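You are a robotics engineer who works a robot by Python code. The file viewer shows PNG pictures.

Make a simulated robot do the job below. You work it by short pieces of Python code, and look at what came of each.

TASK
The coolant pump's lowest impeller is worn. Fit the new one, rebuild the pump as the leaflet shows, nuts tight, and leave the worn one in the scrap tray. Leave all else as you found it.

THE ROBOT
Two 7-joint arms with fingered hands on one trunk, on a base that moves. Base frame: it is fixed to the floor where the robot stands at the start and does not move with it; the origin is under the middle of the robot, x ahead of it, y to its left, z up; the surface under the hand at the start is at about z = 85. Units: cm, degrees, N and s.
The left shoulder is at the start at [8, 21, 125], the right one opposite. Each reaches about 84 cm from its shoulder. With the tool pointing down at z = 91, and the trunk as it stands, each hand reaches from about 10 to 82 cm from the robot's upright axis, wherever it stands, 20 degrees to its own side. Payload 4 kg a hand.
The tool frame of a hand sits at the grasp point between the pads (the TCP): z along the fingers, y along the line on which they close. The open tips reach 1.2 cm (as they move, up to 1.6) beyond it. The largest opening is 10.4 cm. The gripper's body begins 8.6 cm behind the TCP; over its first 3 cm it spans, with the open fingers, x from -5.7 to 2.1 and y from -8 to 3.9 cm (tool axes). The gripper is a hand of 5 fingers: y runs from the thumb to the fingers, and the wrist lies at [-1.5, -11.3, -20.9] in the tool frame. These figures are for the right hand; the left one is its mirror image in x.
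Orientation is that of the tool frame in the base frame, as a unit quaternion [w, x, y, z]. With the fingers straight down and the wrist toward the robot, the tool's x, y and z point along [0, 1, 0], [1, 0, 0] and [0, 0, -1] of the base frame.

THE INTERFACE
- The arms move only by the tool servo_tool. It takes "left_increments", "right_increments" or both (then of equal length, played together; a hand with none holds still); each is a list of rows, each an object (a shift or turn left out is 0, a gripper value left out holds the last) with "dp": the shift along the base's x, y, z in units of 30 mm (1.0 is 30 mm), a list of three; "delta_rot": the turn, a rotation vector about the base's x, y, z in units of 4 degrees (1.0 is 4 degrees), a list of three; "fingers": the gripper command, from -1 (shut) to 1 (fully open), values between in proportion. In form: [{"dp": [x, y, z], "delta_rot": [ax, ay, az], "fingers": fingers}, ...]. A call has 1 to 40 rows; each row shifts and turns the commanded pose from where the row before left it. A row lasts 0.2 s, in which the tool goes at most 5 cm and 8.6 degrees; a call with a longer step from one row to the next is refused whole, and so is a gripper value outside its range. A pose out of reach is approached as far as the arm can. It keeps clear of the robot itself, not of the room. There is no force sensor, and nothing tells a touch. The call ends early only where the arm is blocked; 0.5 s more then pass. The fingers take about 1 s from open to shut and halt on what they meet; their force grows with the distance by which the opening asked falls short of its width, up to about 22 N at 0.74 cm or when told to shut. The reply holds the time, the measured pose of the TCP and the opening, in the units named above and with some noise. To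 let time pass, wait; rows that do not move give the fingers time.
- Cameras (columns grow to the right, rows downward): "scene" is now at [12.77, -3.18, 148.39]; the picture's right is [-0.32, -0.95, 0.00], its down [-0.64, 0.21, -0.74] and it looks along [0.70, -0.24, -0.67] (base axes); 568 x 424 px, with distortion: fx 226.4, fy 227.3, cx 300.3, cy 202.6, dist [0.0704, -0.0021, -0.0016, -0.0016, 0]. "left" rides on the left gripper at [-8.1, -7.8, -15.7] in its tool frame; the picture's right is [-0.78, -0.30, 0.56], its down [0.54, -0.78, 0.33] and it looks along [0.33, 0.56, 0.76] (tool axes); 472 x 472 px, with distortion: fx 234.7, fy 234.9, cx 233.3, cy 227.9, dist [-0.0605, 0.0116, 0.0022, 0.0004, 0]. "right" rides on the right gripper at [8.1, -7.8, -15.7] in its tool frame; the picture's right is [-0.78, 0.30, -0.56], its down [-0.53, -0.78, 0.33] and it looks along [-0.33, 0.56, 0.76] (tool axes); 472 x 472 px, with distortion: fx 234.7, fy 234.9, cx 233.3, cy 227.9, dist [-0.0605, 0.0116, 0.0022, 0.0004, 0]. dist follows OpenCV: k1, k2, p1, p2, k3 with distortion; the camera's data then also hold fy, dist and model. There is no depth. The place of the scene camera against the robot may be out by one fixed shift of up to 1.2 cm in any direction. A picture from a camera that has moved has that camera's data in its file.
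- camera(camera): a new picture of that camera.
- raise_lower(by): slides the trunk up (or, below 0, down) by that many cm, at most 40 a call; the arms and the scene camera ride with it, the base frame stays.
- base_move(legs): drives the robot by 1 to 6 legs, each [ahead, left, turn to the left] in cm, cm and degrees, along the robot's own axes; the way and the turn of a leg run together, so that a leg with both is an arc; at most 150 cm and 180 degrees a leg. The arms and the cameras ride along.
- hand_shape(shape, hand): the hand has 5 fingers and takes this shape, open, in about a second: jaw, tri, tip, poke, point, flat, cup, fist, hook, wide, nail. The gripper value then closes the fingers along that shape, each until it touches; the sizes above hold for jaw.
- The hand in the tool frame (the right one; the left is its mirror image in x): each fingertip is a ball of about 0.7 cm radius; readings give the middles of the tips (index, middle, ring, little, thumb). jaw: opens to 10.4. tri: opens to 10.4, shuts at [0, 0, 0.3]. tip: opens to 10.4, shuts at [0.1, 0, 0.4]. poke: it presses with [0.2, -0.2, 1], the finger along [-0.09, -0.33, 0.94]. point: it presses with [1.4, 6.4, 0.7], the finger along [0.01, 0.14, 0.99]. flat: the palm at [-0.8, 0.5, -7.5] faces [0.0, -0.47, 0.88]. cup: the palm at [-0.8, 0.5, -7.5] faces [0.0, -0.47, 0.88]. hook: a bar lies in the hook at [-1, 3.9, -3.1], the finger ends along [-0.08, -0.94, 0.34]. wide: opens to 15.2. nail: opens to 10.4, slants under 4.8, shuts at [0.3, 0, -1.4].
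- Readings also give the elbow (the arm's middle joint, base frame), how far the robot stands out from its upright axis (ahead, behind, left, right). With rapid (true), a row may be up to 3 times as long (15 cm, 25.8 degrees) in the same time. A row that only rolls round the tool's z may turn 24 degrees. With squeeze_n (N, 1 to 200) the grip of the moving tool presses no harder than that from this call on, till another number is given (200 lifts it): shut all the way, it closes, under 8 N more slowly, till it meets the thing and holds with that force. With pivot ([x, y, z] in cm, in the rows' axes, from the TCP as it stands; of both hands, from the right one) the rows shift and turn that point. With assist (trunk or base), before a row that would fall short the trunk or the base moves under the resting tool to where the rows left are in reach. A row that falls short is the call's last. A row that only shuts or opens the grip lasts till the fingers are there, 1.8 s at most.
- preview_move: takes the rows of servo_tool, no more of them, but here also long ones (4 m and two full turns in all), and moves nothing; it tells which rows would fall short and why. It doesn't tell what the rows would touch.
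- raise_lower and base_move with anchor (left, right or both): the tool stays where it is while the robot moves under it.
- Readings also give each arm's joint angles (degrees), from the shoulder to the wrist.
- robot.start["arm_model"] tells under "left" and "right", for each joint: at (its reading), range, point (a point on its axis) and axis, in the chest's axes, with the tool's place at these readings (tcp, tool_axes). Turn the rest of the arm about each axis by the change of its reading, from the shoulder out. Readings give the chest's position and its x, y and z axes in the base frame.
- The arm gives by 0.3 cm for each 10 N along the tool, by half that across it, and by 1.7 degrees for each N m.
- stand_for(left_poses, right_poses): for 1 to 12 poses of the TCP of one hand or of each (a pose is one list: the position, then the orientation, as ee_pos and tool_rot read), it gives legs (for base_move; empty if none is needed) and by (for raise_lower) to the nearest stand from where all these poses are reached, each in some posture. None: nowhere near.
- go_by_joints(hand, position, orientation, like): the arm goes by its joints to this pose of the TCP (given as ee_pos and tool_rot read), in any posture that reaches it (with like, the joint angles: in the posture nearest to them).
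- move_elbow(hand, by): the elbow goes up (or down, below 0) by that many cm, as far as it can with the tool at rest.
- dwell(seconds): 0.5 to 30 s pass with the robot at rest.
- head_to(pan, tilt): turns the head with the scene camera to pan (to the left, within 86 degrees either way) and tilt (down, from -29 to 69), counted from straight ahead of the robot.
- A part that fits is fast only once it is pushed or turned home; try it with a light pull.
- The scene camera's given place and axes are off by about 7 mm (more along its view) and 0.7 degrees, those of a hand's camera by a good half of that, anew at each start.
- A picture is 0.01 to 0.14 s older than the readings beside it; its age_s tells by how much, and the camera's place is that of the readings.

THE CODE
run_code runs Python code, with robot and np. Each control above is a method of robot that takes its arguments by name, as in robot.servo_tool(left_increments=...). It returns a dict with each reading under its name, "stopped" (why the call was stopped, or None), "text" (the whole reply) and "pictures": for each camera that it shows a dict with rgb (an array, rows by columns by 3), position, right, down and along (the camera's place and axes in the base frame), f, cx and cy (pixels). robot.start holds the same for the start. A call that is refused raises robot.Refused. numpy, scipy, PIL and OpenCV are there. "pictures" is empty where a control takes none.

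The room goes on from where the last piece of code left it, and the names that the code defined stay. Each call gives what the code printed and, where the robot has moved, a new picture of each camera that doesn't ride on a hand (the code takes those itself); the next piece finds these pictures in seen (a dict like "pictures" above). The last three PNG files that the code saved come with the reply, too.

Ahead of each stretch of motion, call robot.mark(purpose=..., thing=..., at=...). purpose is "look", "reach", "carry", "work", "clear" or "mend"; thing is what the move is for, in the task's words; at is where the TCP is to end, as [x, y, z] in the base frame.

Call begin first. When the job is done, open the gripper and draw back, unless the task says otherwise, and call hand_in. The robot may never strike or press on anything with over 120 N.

Request:
begin()

```text
The code runs in /workdir/runs/start0.
time_s: 0.0
left_ee_pos: [51.33, 15.18, 118.88]
left_tool_rot: [0.0, 0.707, 0.708, 0.0]
left_opening: 10.38
left_shape: jaw
left_fingertips: [[-0.58, 5.8, 0.29], [1.13, 5.9, 0.43], [2.77, 6.0, 0.02], [4.29, 5.73, -1.93], [0.01, -5.9, 0.27]]
left_joint angles: [-36.8, 73.6, 34.9, 100.7, -46.6, -115.5, -27.8]
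left_elbow: [30.02, 2.88, 114.75]
right_ee_pos: [53.51, -25.49, 120.32]
right_tool_rot: [-0.001, 0.707, 0.707, -0.001]
right_opening: 10.37
right_shape: jaw
right_fingertips: [[0.63, 5.82, 0.31], [-1.14, 5.93, 0.39], [-2.82, 5.97, -0.02], [-4.33, 5.69, -1.86], [-0.02, -5.85, 0.22]]
right_joint angles: [-21.5, 80.0, 40.0, 93.9, -42.7, -115.5, -39.4]
right_elbow: [34.94, -9.08, 118.35]
trunk travel left (down, up): [-62.5, 21.5]
robot x, y, heading: [-0.27, -0.06, 0.0]
stands out: [61.1, 27.0, 30.0, 31.9]
chest position: [0.38, -0.01, 124.91]
chest axes: [[1.0, 0.0, -0.003], [0.0, 1.0, 0.0003], [0.003, -0.0003, 1.0]]
head pan, tilt: [-18.6, 42.3]
at 0 s; pictures: scene
```

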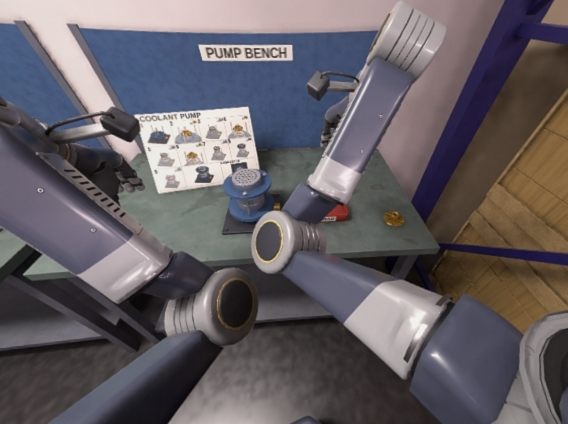

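```python
from PIL import Image
import cv2, json
def save(p,name,s=2):
    im=Image.fromarray(p['rgb']); im=im.resize((int(im.width*s),int(im.height*s)),Image.LANCZOS); im.save(name)
for c in ['scene','left','right']:
    r=robot.camera(camera=c)
    p=r['pictures'][c]
    print(c,{k:v for k,v in p.items() if k!='rgb'})
    save(p,c+'.png',2)
print(r.keys())
print(robot.start['arm_model'])
```

```text
scene {'position': array([ 12.77,  -3.18, 148.39]), 'right': array([-3.186e-01, -9.479e-01,  7.000e-04]), 'down': array([-0.6398,  0.2145, -0.738 ]), 'along': array([ 0.6994, -0.2355, -0.6748]), 'f': 226.4, 'cx': 300.3, 'cy': 202.6, 'fy': 227.3, 'dist': array([ 0.0704, -0.0021, -0.0016, -0.0016,  0.    ]), 'model': 'radial', 'age_s': 0.047}
left {'position': array([ 43.51,   7.2 , 134.71]), 'right': array([-0.2966, -0.7761, -0.5565]), 'down': array([-0.7776,  0.5345, -0.3311]), 'along': array([ 0.5545,  0.3344, -0.762 ]), 'f': 234.7, 'cx': 233.3, 'cy': 227.9, 'fy': 234.9, 'dist': array([-0.0605,  0.0116,  0.0022,  0.0004,  0.    ]), 'model': 'radial', 'age_s': 0.043}
right {'position': array([ 45.78, -17.07, 136.05]), 'right': array([ 0.298 , -0.7758,  0.5562]), 'down': array([-0.7772, -0.5354, -0.3306]), 'along': array([ 0.5543, -0.3338, -0.7624]), 'f': 234.7, 'cx': 233.3, 'cy': 227.9, 'fy': 234.9, 'dist': array([-0.0605,  0.0116,  0.0022,  0.0004,  0.    ]), 'model': 'radial', 'age_s': 0.028}
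dict_keys(['stopped', 'text', 'taken', 'pictures'])
{'left': {'at': [-36.77, 73.56, 34.91, 100.67, -46.58, -115.51, -27.76], 'range': [[-107.0, 107.0], [-66.0, 124.0], [-147.0, 147.0], [2.0, 147.0], [-164.0, 164.0], [-115.0, 115.0], [-172.0, 172.0]], 'point': [[7.6, 21.04, 7.03], [7.62, 21.04, 0.03], [14.54, 15.87, -2.5], [29.64, 3.18, -9.96], [31.53, 8.22, -1.77], [39.17, 16.8, 15.09], [43.41, 16.8, 9.52]], 'axis': [[-0.003, 0.0003, 1.0], [-0.5986, -0.8011, -0.0016], [-0.7692, 0.5742, 0.2805], [-0.3628, -0.7537, 0.548], [-0.3746, -0.4205, -0.8264], [0.3704, -0.8849, 0.2824], [-0.6058, 0.0004, 0.7956]], 'slides': [False, False, False, False, False, False, False], 'tcp': [50.62, 15.29, -5.78], 'tool_axes': [[0.0002, 1.0, -0.0003], [1.0, -0.0002, 0.005], [0.005, -0.0004, -1.0]]}, 'right': {'at': [-21.54, 80.01, 39.98, 93.95, -42.71, -115.55, -39.39], 'range': [[-107.0, 107.0], [-66.0, 124.0], [-147.0, 147.0], [2.0, 147.0], [-164.0, 164.0], [-115.0, 115.0], [-172.0, 172.0]], 'point': [[7.6, -20.96, 7.04], [7.62, -20.96, 0.04], [15.87, -17.71, -1.5], [34.4, -9.02, -6.6], [35.34, -15.16, 0.99], [41.32, -26.83, 16.62], [45.57, -26.83, 11.05]], 'axis': [[0.003, -0.0003, -1.0], [0.3671, -0.9302, 0.0014], [0.9166, 0.3615, -0.1709], [0.1795, -0.7539, -0.632], [0.2934, -0.5722, 0.7659], [-0.5051, -0.773, -0.384], [0.6058, -0.0006, -0.7956]], 'slides': [False, False, False, False, False, False, False], 'tcp': [52.78, -25.34, -4.25], 'tool_axes': [[0.0002, 1.0, -0.0006], [1.0, -0.0002, 0.005], [0.005, -0.0006, -1.0]]}}
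at 0 s; pictures: scene.png, left.png, right.png
```

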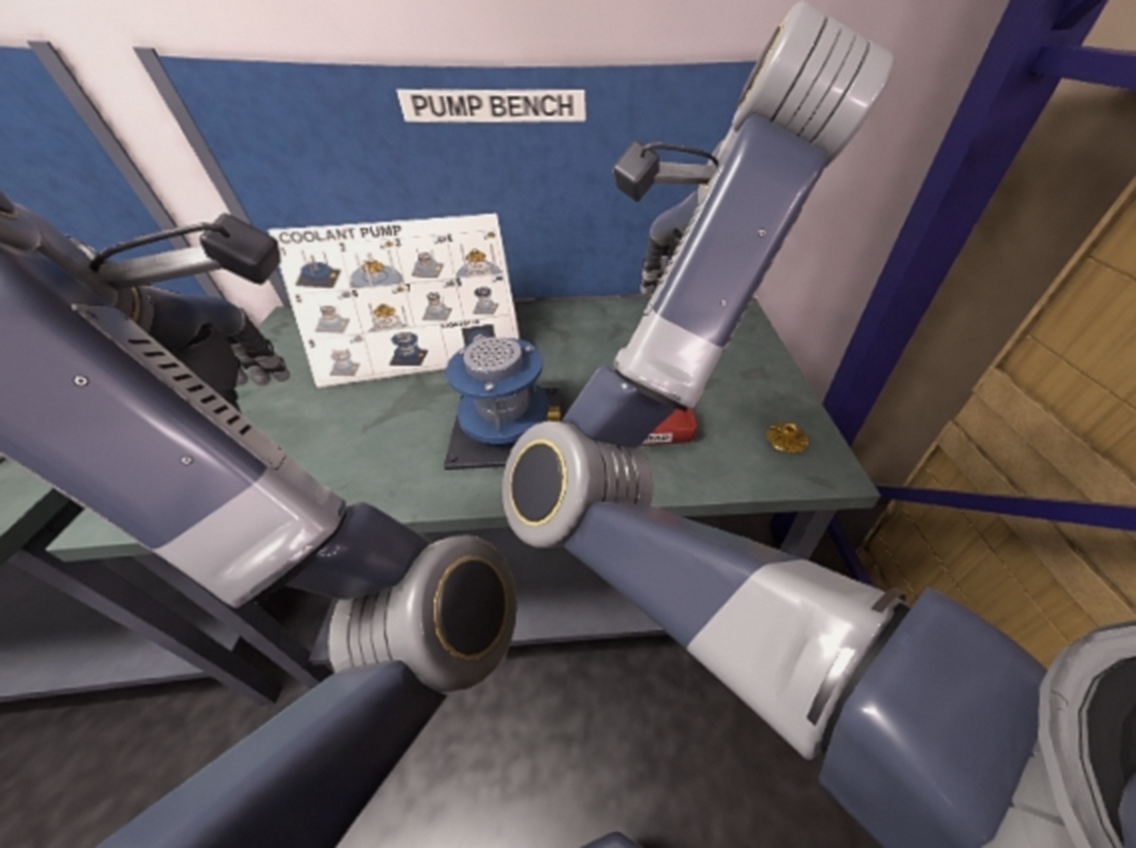

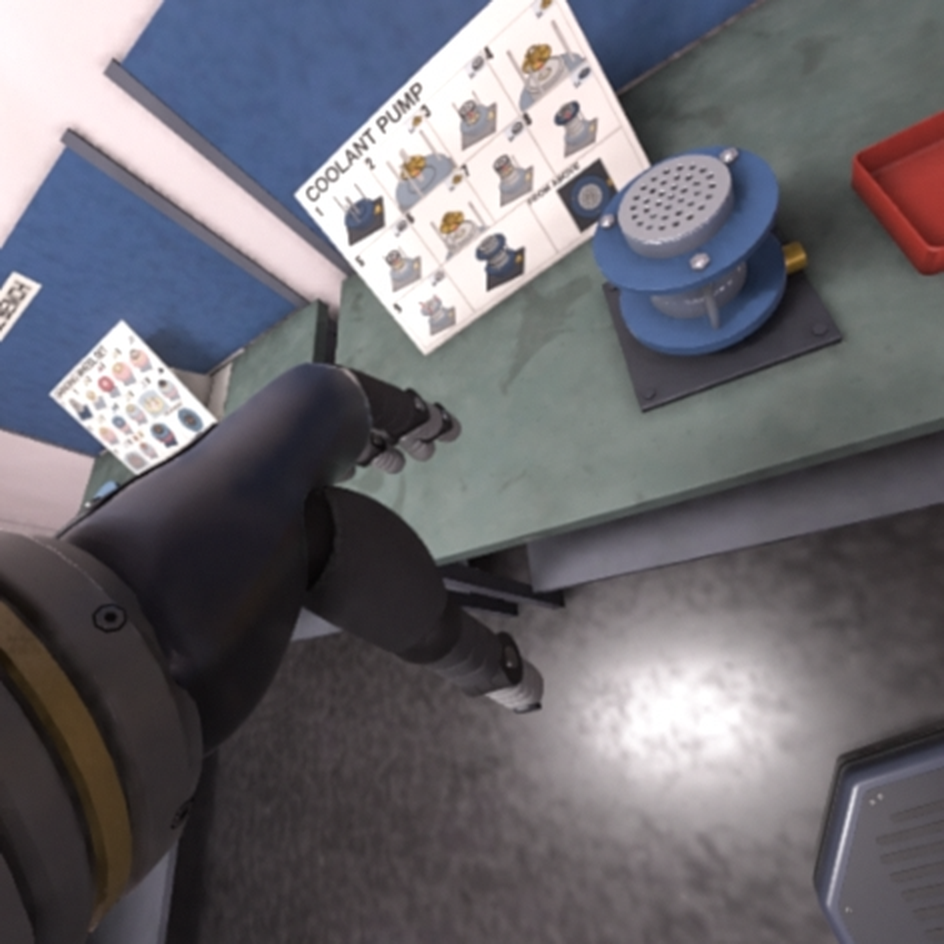

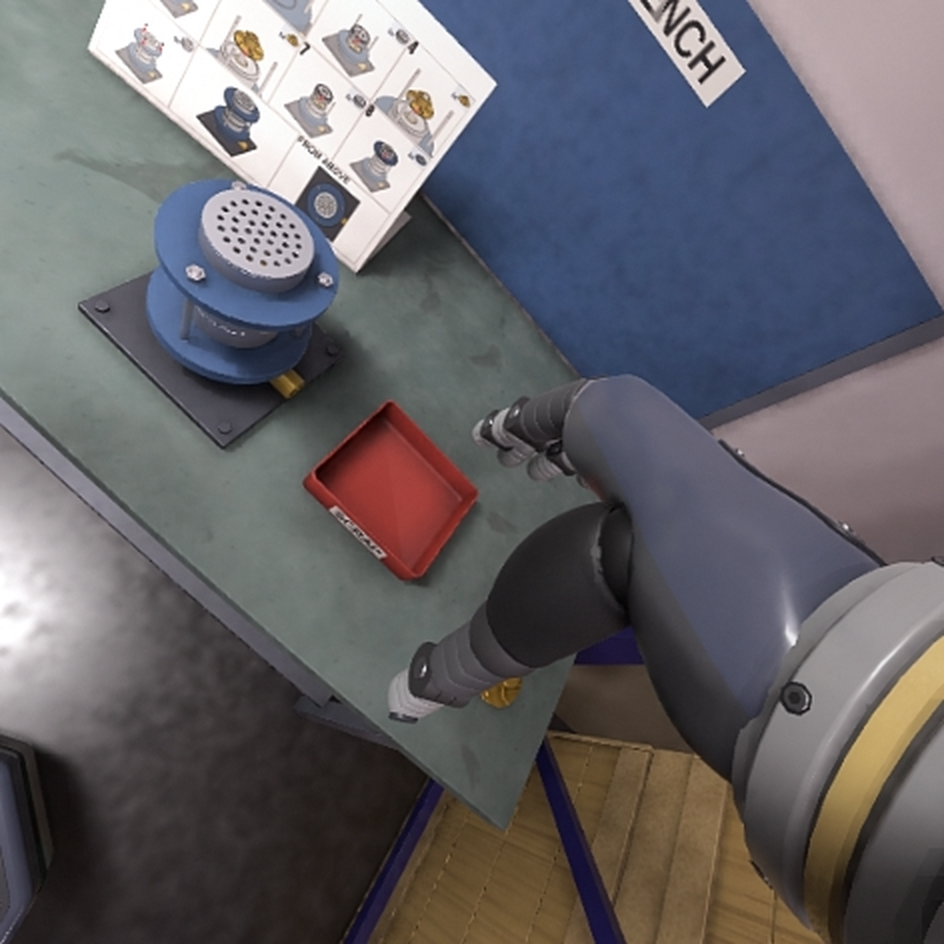

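```python
def grab(c,n=6):
    ps=[robot.camera(camera=c)['pictures'][c] for _ in range(n)]
    p=dict(ps[-1]); p['rgb']=np.clip(np.mean([q['rgb'].astype(float) for q in ps],0),0,255).astype(np.uint8)
    for k in ['position','right','down','along']:
        p[k]=np.mean([q[k] for q in ps],0)
    return p
def KK(p): return np.array([[p['f'],0,p['cx']],[0,p['fy'],p['cy']],[0,0,1.]])
def Rm(p):
    R=np.array([p['right'],p['down'],p['along']]).T
    u,s,vt=np.linalg.svd(R); return u@vt
def ray(p,uv):
    x=cv2.undistortPointsIter(np.array([[uv]],float),KK(p),np.array(p['dist'],float),None,None,(3,50,1e-9))[0,0]
    d=Rm(p)@np.array([x[0],x[1],1]); return d/np.linalg.norm(d)
def proj(p,P):
    P=np.atleast_2d(np.array(P,float))
    Q=(P-p['position'])@Rm(p)
    x=Q[:,0]/Q[:,2];y=Q[:,1]/Q[:,2]; r2=x*x+y*y
    k1,k2,p1,p2,k3=p['dist']
    f=1+k1*r2+k2*r2*r2+k3*r2**3
    xd=x*f+2*p1*x*y+p2*(r2+2*x*x); yd=y*f+p1*(r2+2*y*y)+2*p2*x*y
    return np.c_[p['f']*xd+p['cx'],p['fy']*yd+p['cy']]
def onz(p,uv,z):
    d=ray(p,uv); return p['position']+d*(z-p['position'][2])/d[2]
def tri(*obs):
    A=np.zeros((3,3));b=np.zeros(3)
    for p,uv in obs:
        d=ray(p,uv);M=np.eye(3)-np.outer(d,d);A+=M;b+=M@p['position']
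    X=np.linalg.solve(A,b)
    return X,[np.round(proj(p,X)[0]-uv,1) for p,uv in obs]
def crop(p,box,s,name,grid=True):
    im=Image.fromarray(p['rgb']).crop(box); im=im.resize((im.width*s,im.height*s),Image.BICUBIC)
    a=np.array(im)
    if grid:
        step=10 if s>=6 else 20
        for u in range((box[0]//step+1)*step,box[2],step):
            x=int((u-box[0]+0.5)*s); cv2.line(a,(x,0),(x,8),(0,255,0),1); cv2.putText(a,str(u),(x-12,20),0,0.4,(0,255,0),1)
        for v in range((box[1]//step+1)*step,box[3],step):
            y=int((v-box[1]+0.5)*s); cv2.line(a,(0,y),(8,y),(0,255,0),1); cv2.putText(a,str(v),(10,y+4),0,0.4,(0,255,0),1)
    Image.fromarray(a).save(name)
def planeview(p,O,ex,ey,W,H,ppcm):
    # O top-left corner; ex to right, ey down
    u,v=np.meshgrid(np.arange(int(W*ppcm))/ppcm,np.arange(int(H*ppcm))/ppcm)
    P=np.array(O)[None]+u.reshape(-1,1)*np.array(ex)[None]+v.reshape(-1,1)*np.array(ey)[None]
    q=proj(p,P).astype(np.float32)
    return cv2.remap(p['rgb'],q[:,0].reshape(u.shape),q[:,1].reshape(u.shape),cv2.INTER_CUBIC)
S0=grab('scene');L0=grab('left');R0=grab('right')
np.set_printoptions(precision=2,suppress=True)
h=lambda a,b:((a+0.5)/2-0.5,(b+0.5)/2-0.5)
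print('leaf TL',tri((S0,h(269,229)),(L0,h(296,192))))
print('leaf BL',tri((S0,h(316,387)),(L0,h(424,354)),(R0,h(89,50))))
print('leaf TR',tri((S0,h(497,214)),(R0,h(496,85))))
print('leaf BR',onz(R0,h(357,272),85))
print('nut near',tri((S0,h(489,387)),(L0,h(700,261)),(R0,h(196,272))))
print('nut right',tri((S0,h(532,349)),(L0,h(729,155)),(R0,h(325,279))))
print('nut left',tri((L0,h(609,221)),(R0,h(239,187))))
print('top',tri((S0,h(492,354)),(L0,h(675,199)),(R0,h(257,234))))
print('plate corner',tri((S0,h(445,467)),(L0,h(643,409)),(R0,h(79,304))))
print('plate corner',tri((L0,h(841,339)),(R0,h(223,446))))
print('imp',tri((S0,h(788,437)),(R0,h(502,690))))
print('tray',[onz(R0,h(*q),88) for q in [(390,401),(478,492),(412,578),(304,481)]])
crop(L0,(140,0,340,190),6,'a.png');crop(R0,(30,0,260,145),6,'b.png');crop(S0,(125,95,285,240),7,'c.png')
```

```text
leaf TL (array([148.13,  37.12, 101.2 ]), [array([1.2, 0.5]), array([-1.1,  0.2])])
leaf BL (array([102.57,  29.7 ,  84.67]), [array([0.4, 1.2]), array([ 0.3, -0.5]), array([-0.3, -2.4])])
leaf TR (array([111.61, -13.84, 112.28]), [array([0.6, 2.2]), array([ 2. , -3.5])])
leaf BR [ 98.83 -12.77  85.  ]
nut near (array([ 71.64,  -4.  , 100.56]), [array([0.4, 1.4]), array([ 0.3, -2. ]), array([-0.6, -2. ])])
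nut right (array([ 79.65, -12.26, 100.56]), [array([-1.1,  1.8]), array([ 1.7, -3.2]), array([ 1.2, -0.9])])
nut left (array([82.82, -0.99, 99.88]), [array([-0.1, -0.1]), array([-0.1,  0.1])])
top (array([ 77.28,  -5.67, 102.59]), [array([0.4, 1.9]), array([ 0.4, -2.6]), array([-0.2, -2.4])])
plate corner (array([70.83,  6.28, 85.82]), [array([-0.1,  0.8]), array([ 0.5, -1.1]), array([-0.5, -1. ])])
plate corner (array([ 66.21, -12.69,  84.34]), [array([-0., -0.]), array([-0.,  0.])])
imp (array([ 55.57, -52.42,  89.2 ]), [array([-0.9,  0.4]), array([1.3, 0.7])])
tray [array([ 80.98, -25.48,  88.  ]), array([ 76.93, -41.41,  88.  ]), array([ 62.46, -37.13,  88.  ]), array([ 65.95, -21.53,  88.  ])]
at 0 s; pictures: a.png, b.png, c.png
```

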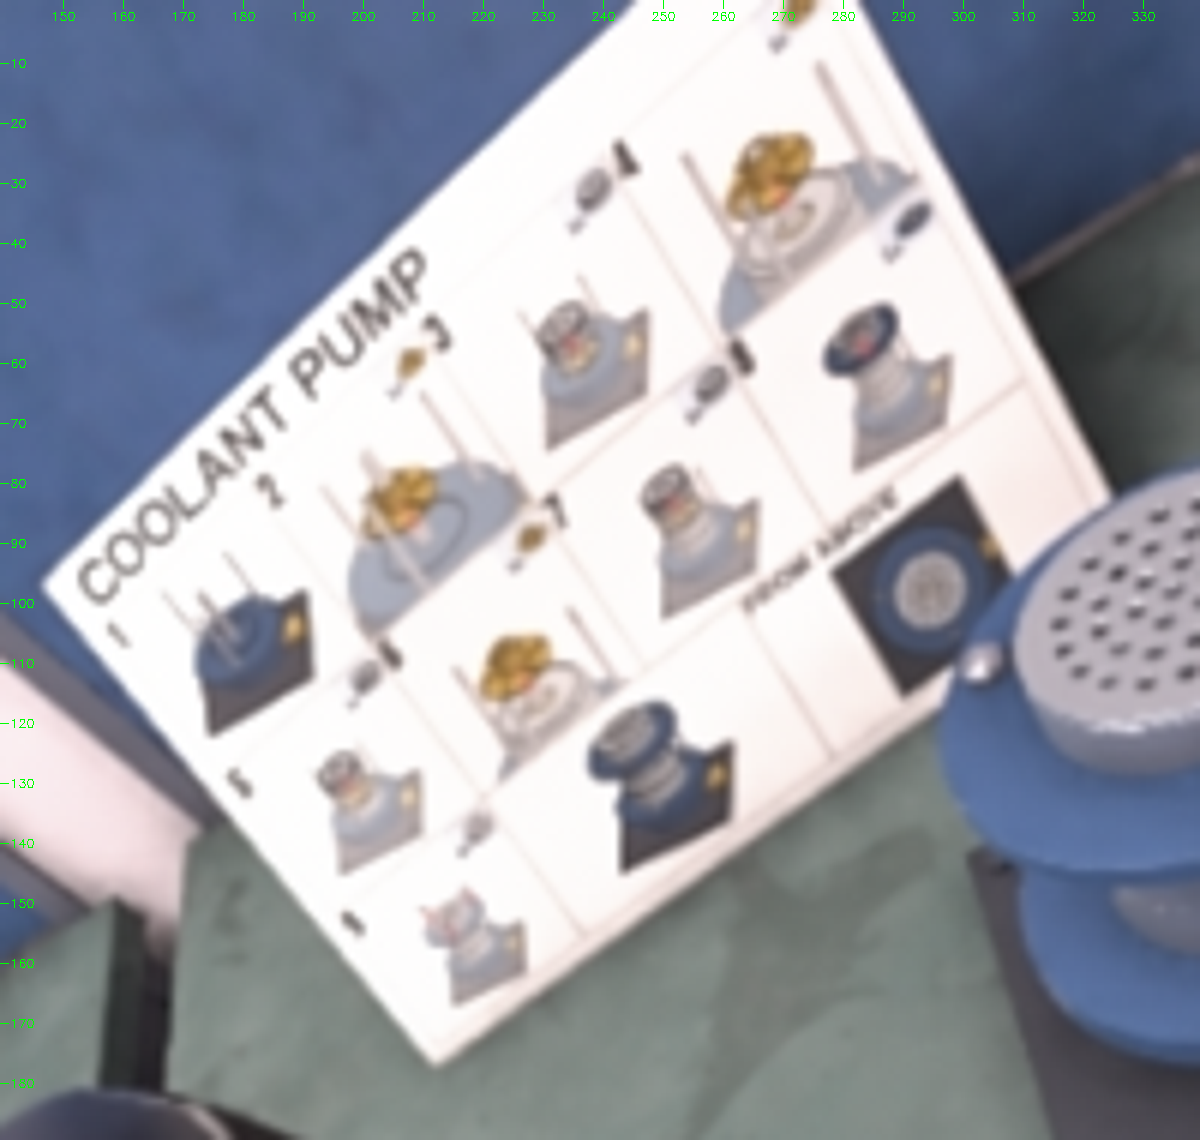

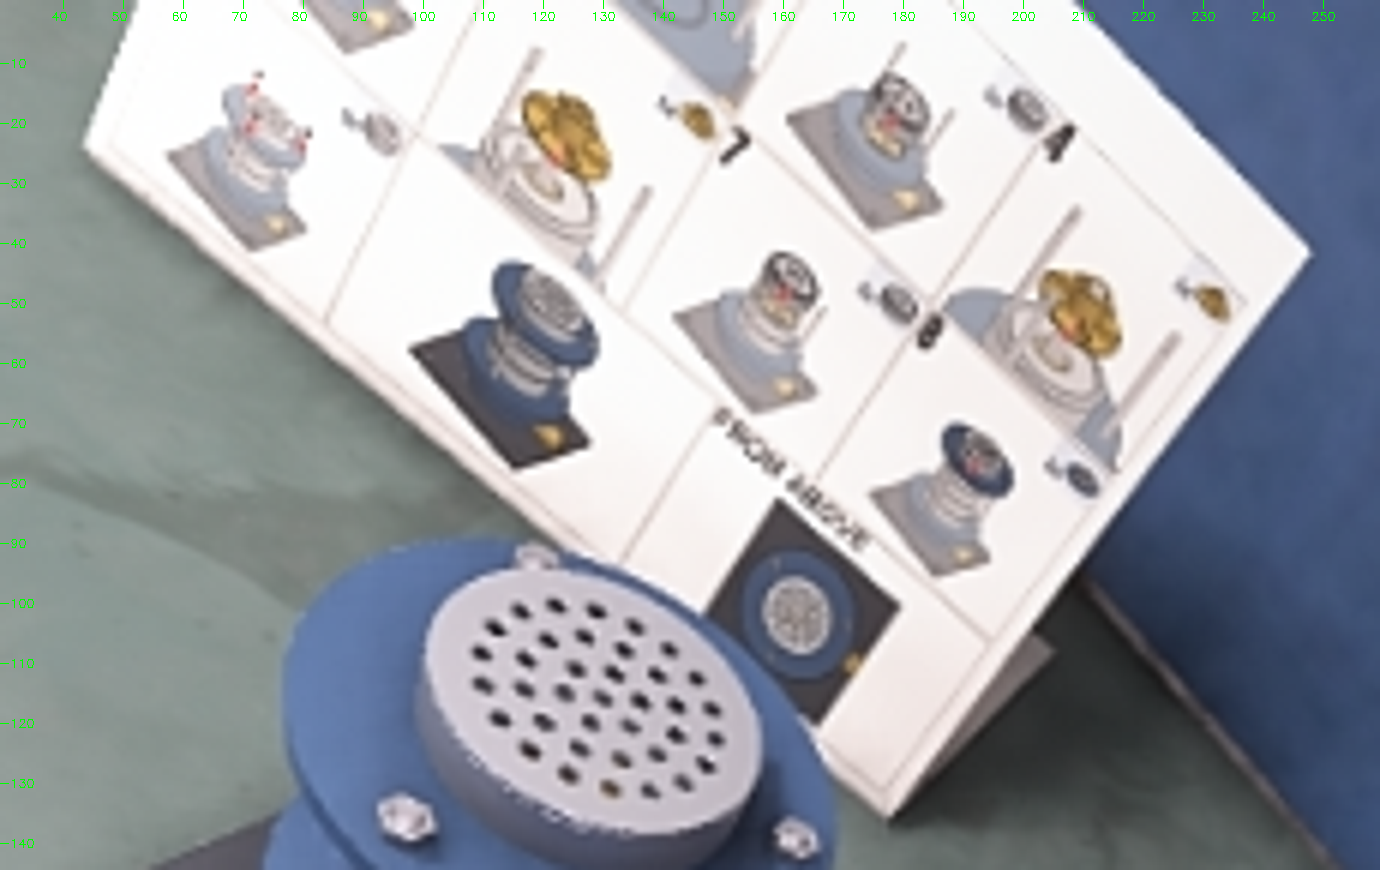

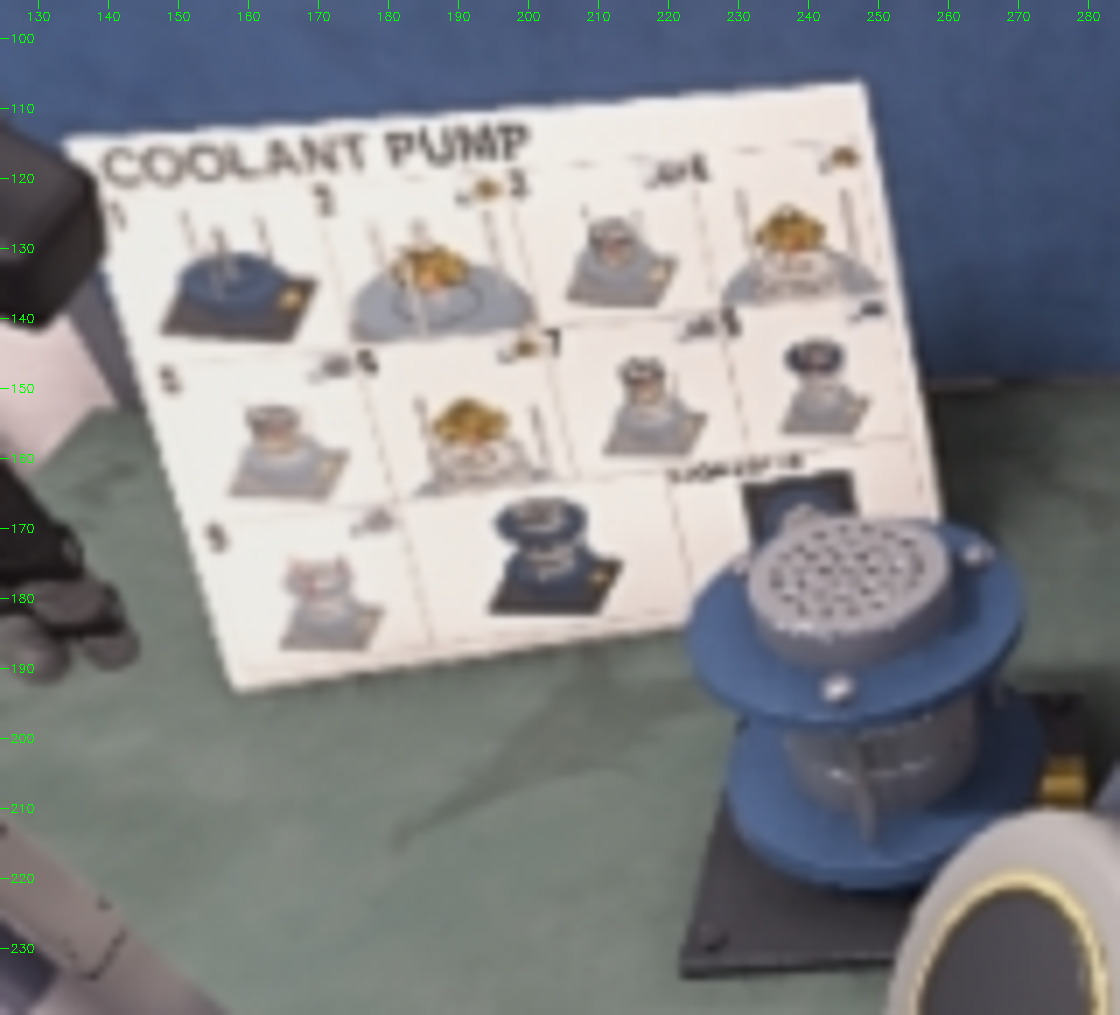

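```python
ims=[]
for p in (S0,L0,R0):
    a=planeview(p,[130,70,85],[0,-1,0],[-1,0,0],150,100,6)
    for x in range(30,131,10):
        cv2.line(a,(0,(130-x)*6),(900,(130-x)*6),(255,255,0),1); cv2.putText(a,str(x),(2,(130-x)*6-2),0,0.4,(0,255,0),1)
    for y in range(-80,71,10):
        cv2.line(a,((70-y)*6,0),((70-y)*6,600),(255,255,0),1); cv2.putText(a,str(y),((70-y)*6+2,12),0,0.4,(0,255,0),1)
    ims.append(a)
Image.fromarray(np.vstack(ims[:2])).save('a.png');Image.fromarray(ims[2]).save('b.png')
crop(R0,(30,80,190,230),7,'c.png')
print(robot.start.keys())
```

```text
dict_keys(['stopped', 'text', 'time_s', 'left_ee_pos', 'left_tool_rot', 'left_opening', 'left_shape', 'left_fingertips', 'left_joint angles', 'left_elbow', 'right_ee_pos', 'right_tool_rot', 'right_opening', 'right_shape', 'right_fingertips', 'right_joint angles', 'right_elbow', 'trunk travel left (down, up)', 'robot x, y, heading', 'stands out', 'chest position', 'chest axes', 'head pan, tilt', 'pictures', 'arm_model'])
at 0 s; pictures: a.png, b.png, c.png
```

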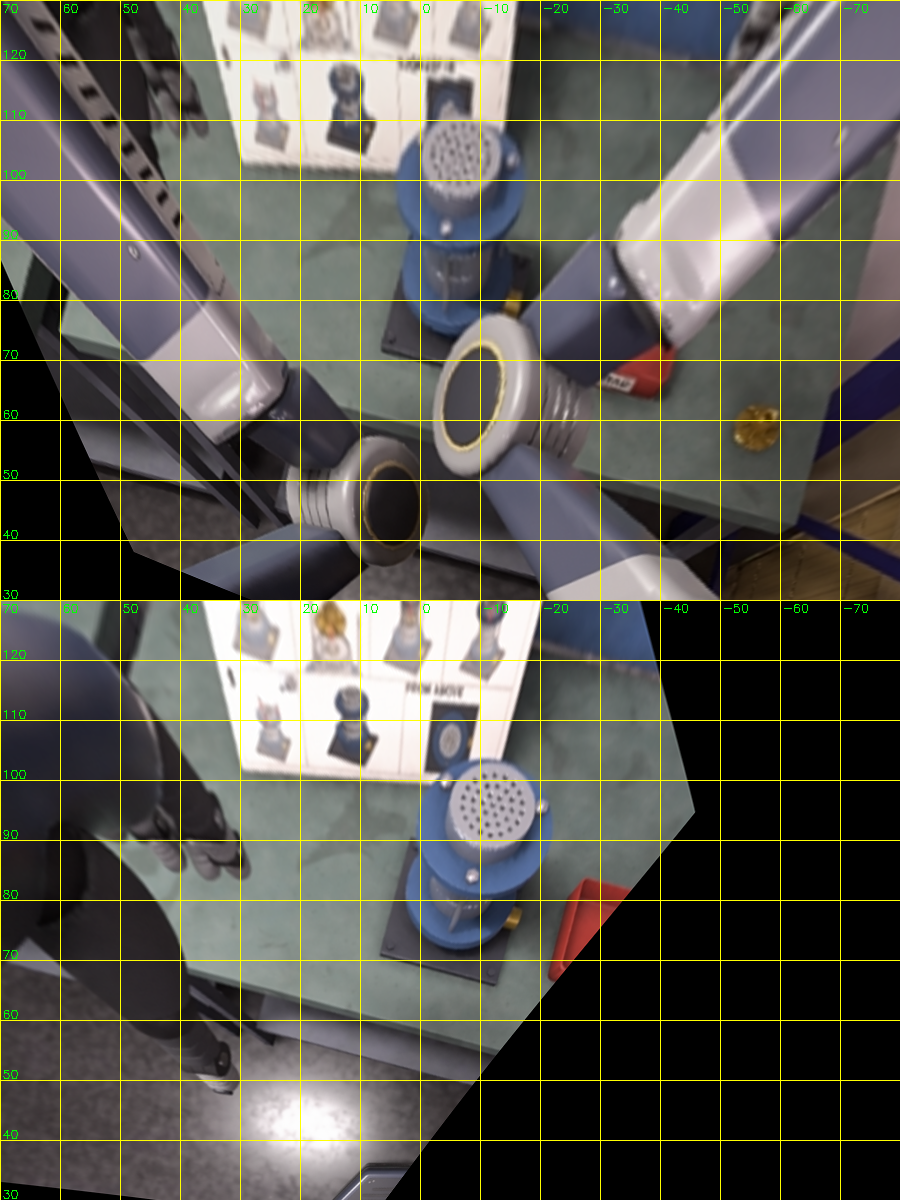

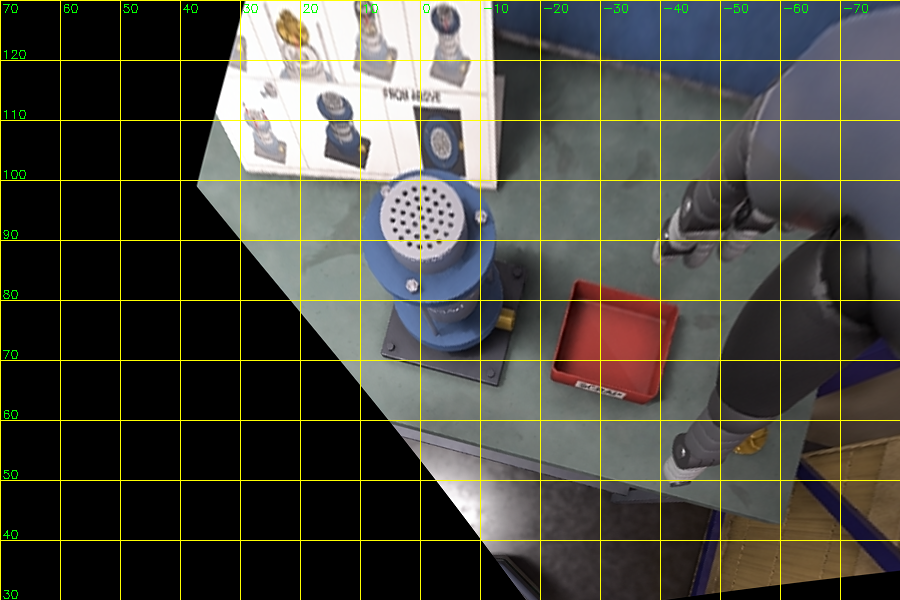

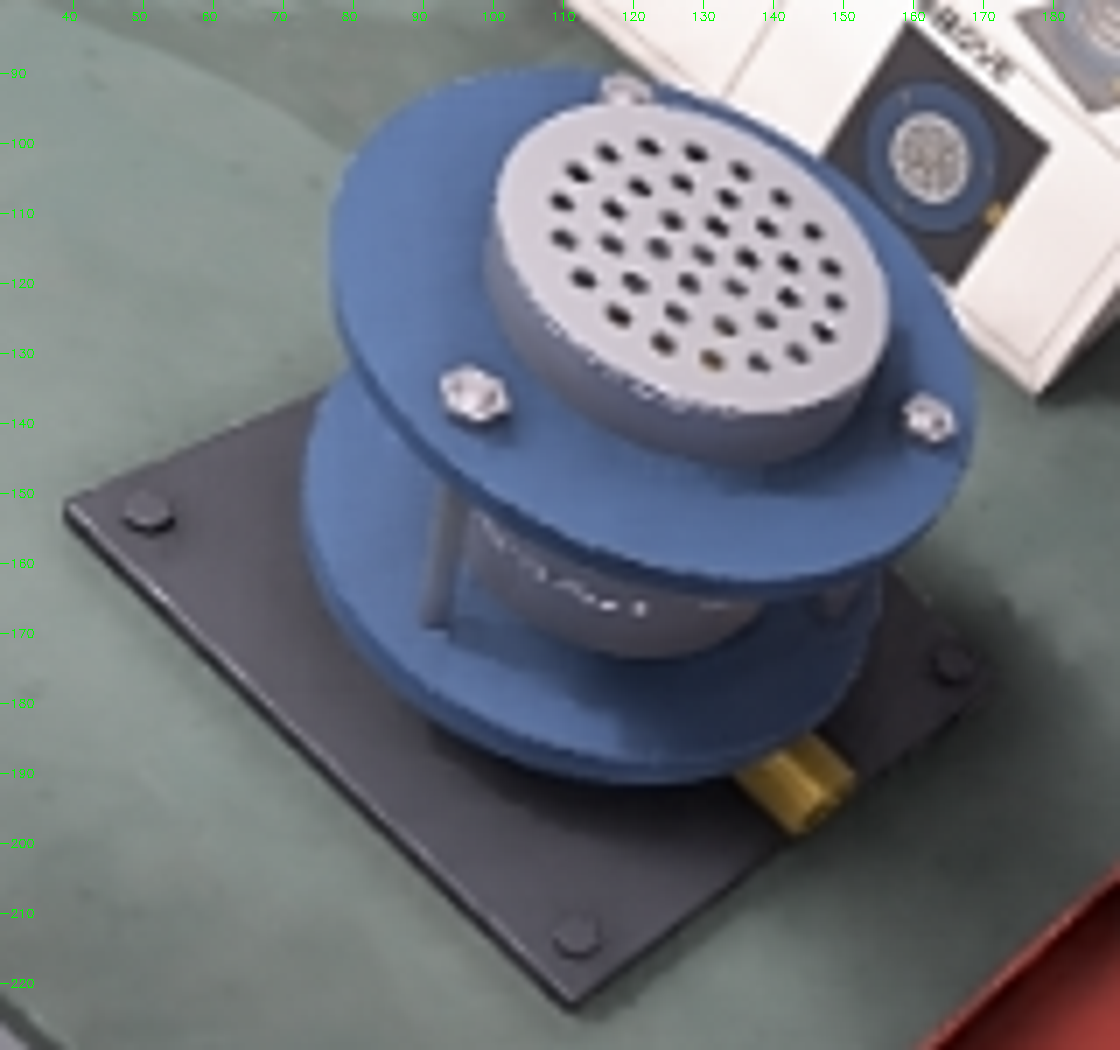

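```python
from scipy.spatial.transform import Rotation as Ro
from scipy.optimize import least_squares
AM=robot.start['arm_model']
def rodr(a,t):
    a=np.array(a,float);a/=np.linalg.norm(a);K=np.array([[0,-a[2],a[1]],[a[2],0,-a[0]],[-a[1],a[0],0]])
    return np.eye(3)+np.sin(t)*K+(1-np.cos(t))*K@K
def fk(hand,q):
    m=AM[hand];R=np.eye(3);t=np.zeros(3);pts=[];axs=[]
    for i in range(7):
        p=np.array(m['point'][i]);a=np.array(m['axis'][i])
        pts.append(R@p+t);axs.append(R@a)
        Ri=rodr(a,np.radians(q[i]-m['at'][i]))
        t=R@(p-Ri@p)+t;R=R@Ri
    return R@np.array(m['tcp'])+t,R@np.array(m['tool_axes']).T,np.array(pts),np.array(axs)
def ik(hand,P,R,q0,it=60,center=0.0):
    rg=np.array(AM[hand]['range']);q=np.array(q0,float)
    for k in range(it):
        p,Rr,pts,axs=fk(hand,q)
        e=np.r_[P-p,20*Ro.from_matrix(R@Rr.T).as_rotvec()]
        if np.linalg.norm(e)<0.02 and (center==0 or k>15):break
        J=np.vstack([np.cross(axs,p-pts).T,20*axs.T])
        mid=rg.mean(1);hw=(rg[:,1]-rg[:,0])/2
        u=(q-mid)/hw
        w=1/(1+20*u**8)
        Jw=J*w
        Ji=(w[:,None]*J.T)@np.linalg.inv(Jw@J.T+0.5*np.eye(6))
        dq=Ji@e+(np.eye(7)-Ji@J)@(-center*u**3)
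        n=np.abs(dq).max()
        if n>0.3:dq*=0.3/n
        q=np.clip(q+np.degrees(dq),rg[:,0],rg[:,1])
    p,Rr,pts,axs=fk(hand,q)
    return q,np.linalg.norm(np.r_[P-p,20*Ro.from_matrix(R@Rr.T).as_rotvec()]),pts
RD=np.array([[0,1,0],[1,0,0],[0,0,-1.]]).T
def Rz(a): return Ro.from_euler('z',a,degrees=True).as_matrix()
def Rdown(yaw): return Rz(yaw)@RD
def yawrange(hand,P,y0=0):
    q,e,_=ik(hand,np.array(P),Rdown(y0),AM[hand]['at'],200,0.1)
    if e>0.3:return None
    out=[]
    for s in (-1,1):
        qq=q.copy();y=y0
        while abs(y)<360:
            q2,e,_=ik(hand,np.array(P),Rdown(y+s*10),qq,40,0.05)
            if e>0.3:break
            y+=s*10;qq=q2
        out.append(y)
    return out,np.round(q)
for z in (-45,-35,-25):
  for x in (45,53,60):
    for y in (-20,0):
        print(x,y,z,yawrange('right',[x,y,z]))
```

```text
45 -20 -45 ([-190, 200], array([-42.,  -4.,  41., 100.,   2., -60.,   2.]))
45 0 -45 ([-140, 210], array([-52.,  10.,  18.,  88., -24., -67.,  37.]))
53 -20 -45 ([-150, 140], array([-28.,  14.,  35.,  85.,  -3., -60.,  -9.]))
53 0 -45 ([-90, 120], array([-42.,  23.,  17.,  72., -24., -61.,  29.]))
60 -20 -45 ([-100, 90], array([-18.,  28.,  29.,  68.,  -6., -56., -11.]))
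60 0 -45 ([-60, 90], array([-33.,  35.,  15.,  55., -24., -55.,  26.]))
45 -20 -35 ([-200, 210], array([-43.,   7.,  47., 113.,  -2., -81.,  -6.]))
45 0 -35 ([-160, 220], array([-55.,  17.,  22., 100., -25., -84.,  28.]))
53 -20 -35 ([-180, 180], array([-27.,  22.,  36.,  97.,  -7., -78., -11.]))
53 0 -35 ([-110, 150], array([-43.,  29.,  18.,  85., -23., -78.,  22.]))
60 -20 -35 ([-120, 110], array([-18.,  33.,  28.,  80.,  -9., -73., -11.]))
60 0 -35 ([-80, 110], array([-33.,  39.,  14.,  68., -22., -71.,  20.]))
45 -20 -25 ([-200, 130], array([-58.,  53.,  78., 120., -33., -91., -44.]))
45 0 -25 ([-160, 180], array([-73.,  39.,  47., 106., -41., -92.,   7.]))
53 -20 -25 ([-180, 150], array([-39.,  44.,  54., 103., -24., -92., -27.]))
53 0 -25 ([-120, 160], array([-53.,  43.,  34.,  90., -34., -89.,   8.]))
60 -20 -25 ([-130, 120], array([-22.,  46.,  34.,  86., -17., -88., -16.]))
60 0 -25 ([-80, 110], array([-37.,  49.,  20.,  74., -26., -84.,  13.]))
at 0 s; pictures: none, as the robot has not moved
```

```python
robot.mark(purpose="reach",thing="coolant pump",at=[73,-20,128])
r=robot.base_move(legs=[[25.9,21.6,-15]])
print(r['text'])
r=robot.raise_lower(by=7)
print(r['text'])
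S1=grab('scene');L1=grab('left');R1=grab('right')
save(L1,'a.png');save(R1,'b.png');save(S1,'c.png')
```

```text
time_s: 2.6
left_ee_pos: [81.5, 19.59, 118.78]
left_tool_rot: [-0.001, 0.794, 0.608, -0.002]
left_opening: 10.38
left_shape: jaw
left_fingertips: [[-0.58, 5.8, 0.29], [1.13, 5.9, 0.43], [2.77, 6.0, 0.02], [4.29, 5.73, -1.93], [0.01, -5.9, 0.27]]
left_joint angles: [-36.7, 73.6, 34.9, 100.5, -46.6, -115.5, -27.8]
left_elbow: [57.68, 13.21, 114.82]
right_ee_pos: [73.25, -20.32, 120.34]
right_tool_rot: [-0.001, 0.793, 0.61, -0.001]
right_opening: 10.37
right_shape: jaw
right_fingertips: [[0.63, 5.82, 0.31], [-1.14, 5.93, 0.39], [-2.82, 5.97, -0.02], [-4.33, 5.69, -1.86], [-0.02, -5.85, 0.22]]
right_joint angles: [-21.5, 80.0, 40.0, 93.8, -42.7, -115.5, -39.3]
right_elbow: [59.08, 0.0, 118.43]
trunk travel left (down, up): [-62.5, 21.5]
robot x, y, heading: [28.3, 18.28, -15.0]
stands out: [61.3, 27.0, 30.1, 31.8]
chest position: [28.33, 18.02, 125.02]
chest axes: [[0.9661, -0.258, -0.0038], [0.258, 0.9661, -0.0002], [0.0038, -0.0008, 1.0]]
head pan, tilt: [-18.6, 42.3]
time_s: 4.0
left_ee_pos: [81.47, 19.5, 125.84]
left_tool_rot: [0.0, 0.794, 0.608, -0.001]
left_opening: 10.38
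left_shape: jaw
left_fingertips: [[-0.58, 5.8, 0.29], [1.13, 5.9, 0.43], [2.77, 6.0, 0.02], [4.29, 5.73, -1.93], [0.01, -5.9, 0.27]]
left_joint angles: [-36.7, 73.7, 34.9, 100.5, -46.7, -115.6, -27.8]
left_elbow: [57.86, 13.28, 122.02]
right_ee_pos: [73.18, -20.42, 127.21]
right_tool_rot: [0.0, 0.793, 0.61, -0.001]
right_opening: 10.37
right_shape: jaw
right_fingertips: [[0.63, 5.82, 0.31], [-1.14, 5.93, 0.39], [-2.82, 5.97, -0.02], [-4.33, 5.69, -1.86], [-0.02, -5.85, 0.22]]
right_joint angles: [-21.5, 80.1, 40.0, 93.8, -42.8, -115.5, -39.4]
right_elbow: [58.93, 0.28, 125.29]
trunk travel left (down, up): [-69.5, 14.5]
robot x, y, heading: [28.3, 18.28, -15.0]
stands out: [61.2, 27.0, 30.0, 31.9]
chest position: [28.39, 17.89, 131.92]
chest axes: [[0.9661, -0.2581, -0.003], [0.2581, 0.9661, 0.0003], [0.0028, -0.0011, 1.0]]
head pan, tilt: [-18.6, 42.3]
at 4 s; pictures: scene, a.png, b.png, c.png
```

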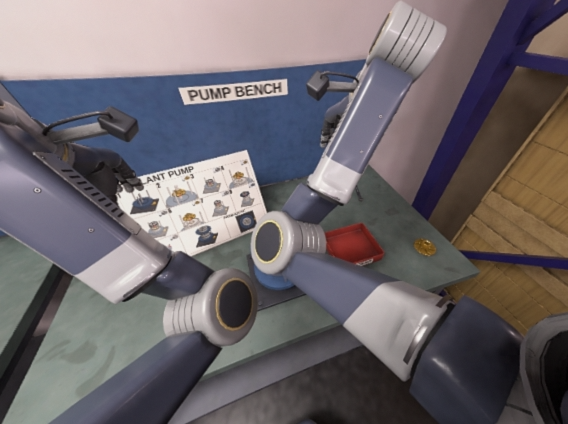

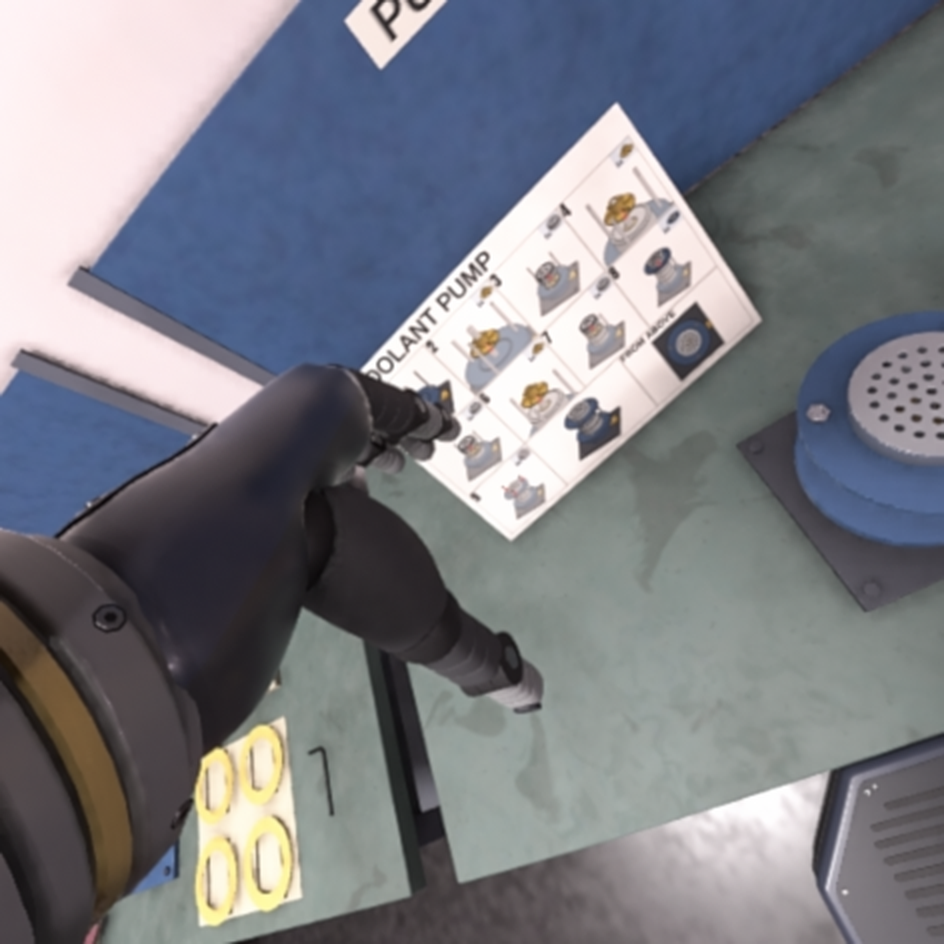

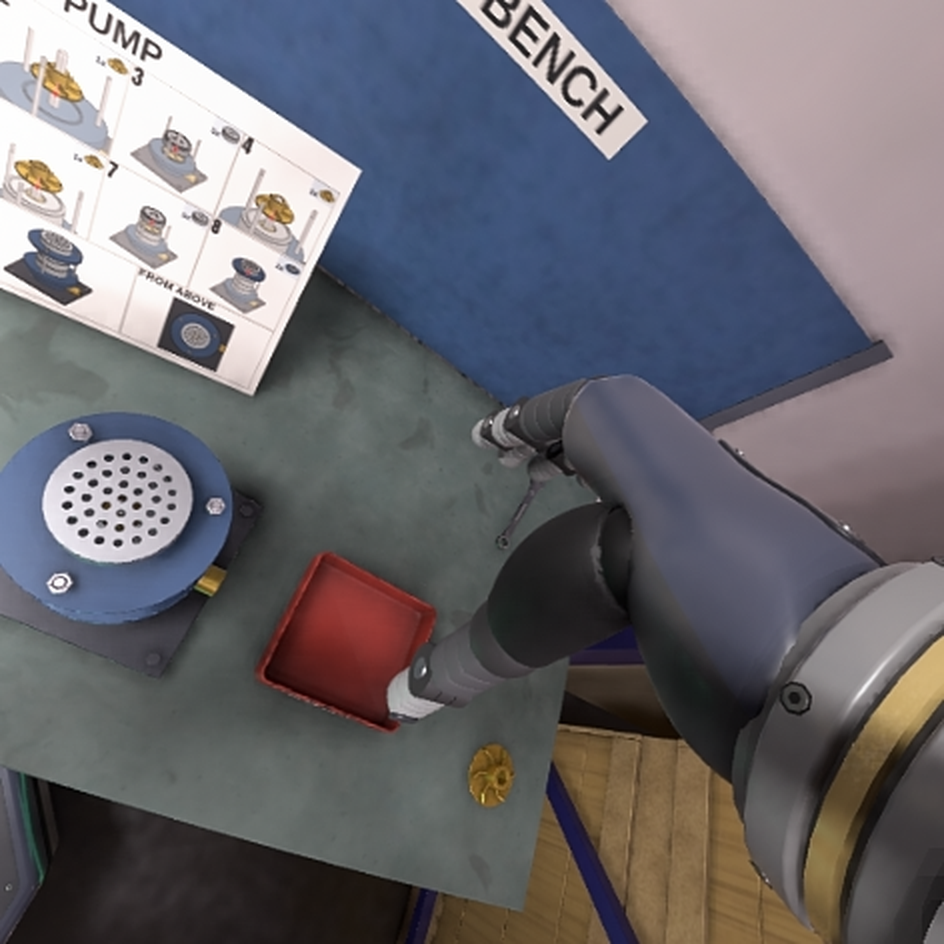

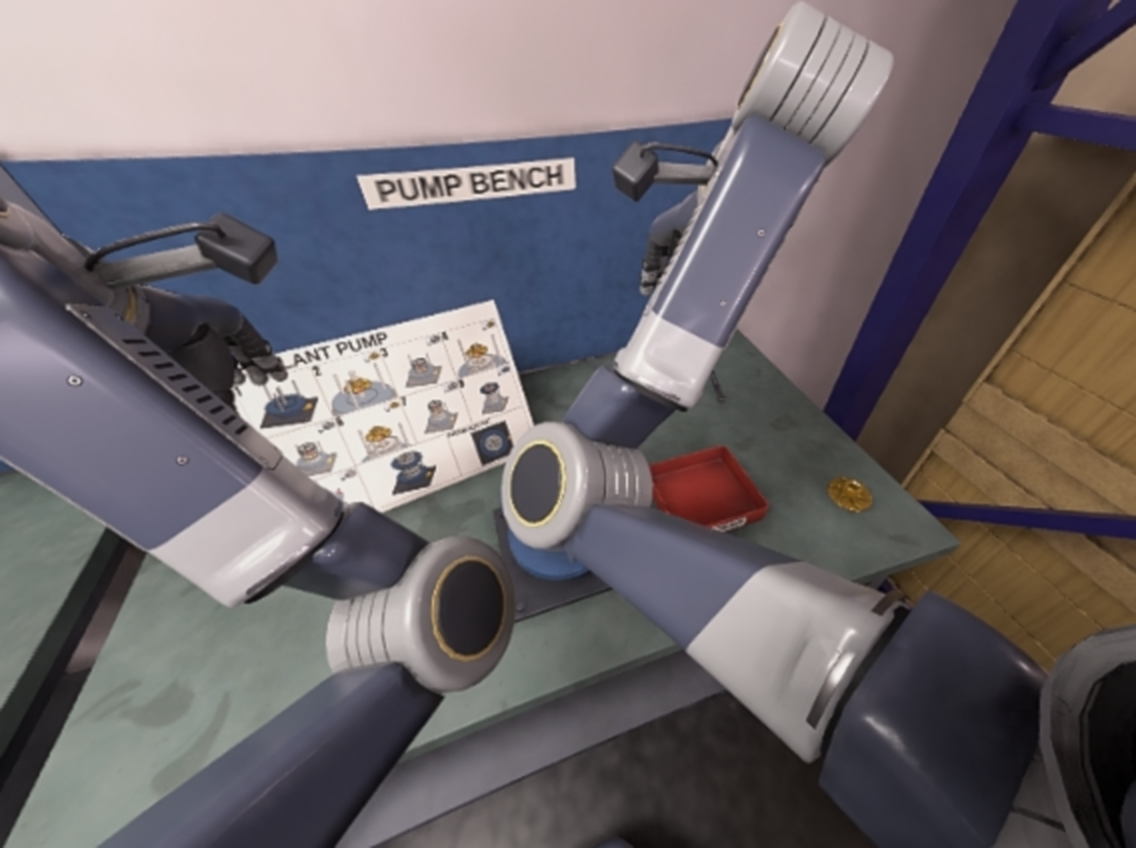

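```python
crop(R1,(225,205,305,290),10,'a.png');crop(R1,(0,195,130,325),8,'b.png');crop(R1,(220,360,272,412),16,'c.png')
print(onz(R1,h(502,542),85.3),onz(R1,h(535,483),85.3))
```

```text
[ 89.43 -53.48  85.3 ] [101.64 -59.96  85.3 ]
at 4 s; pictures: a.png, b.png, c.png
```

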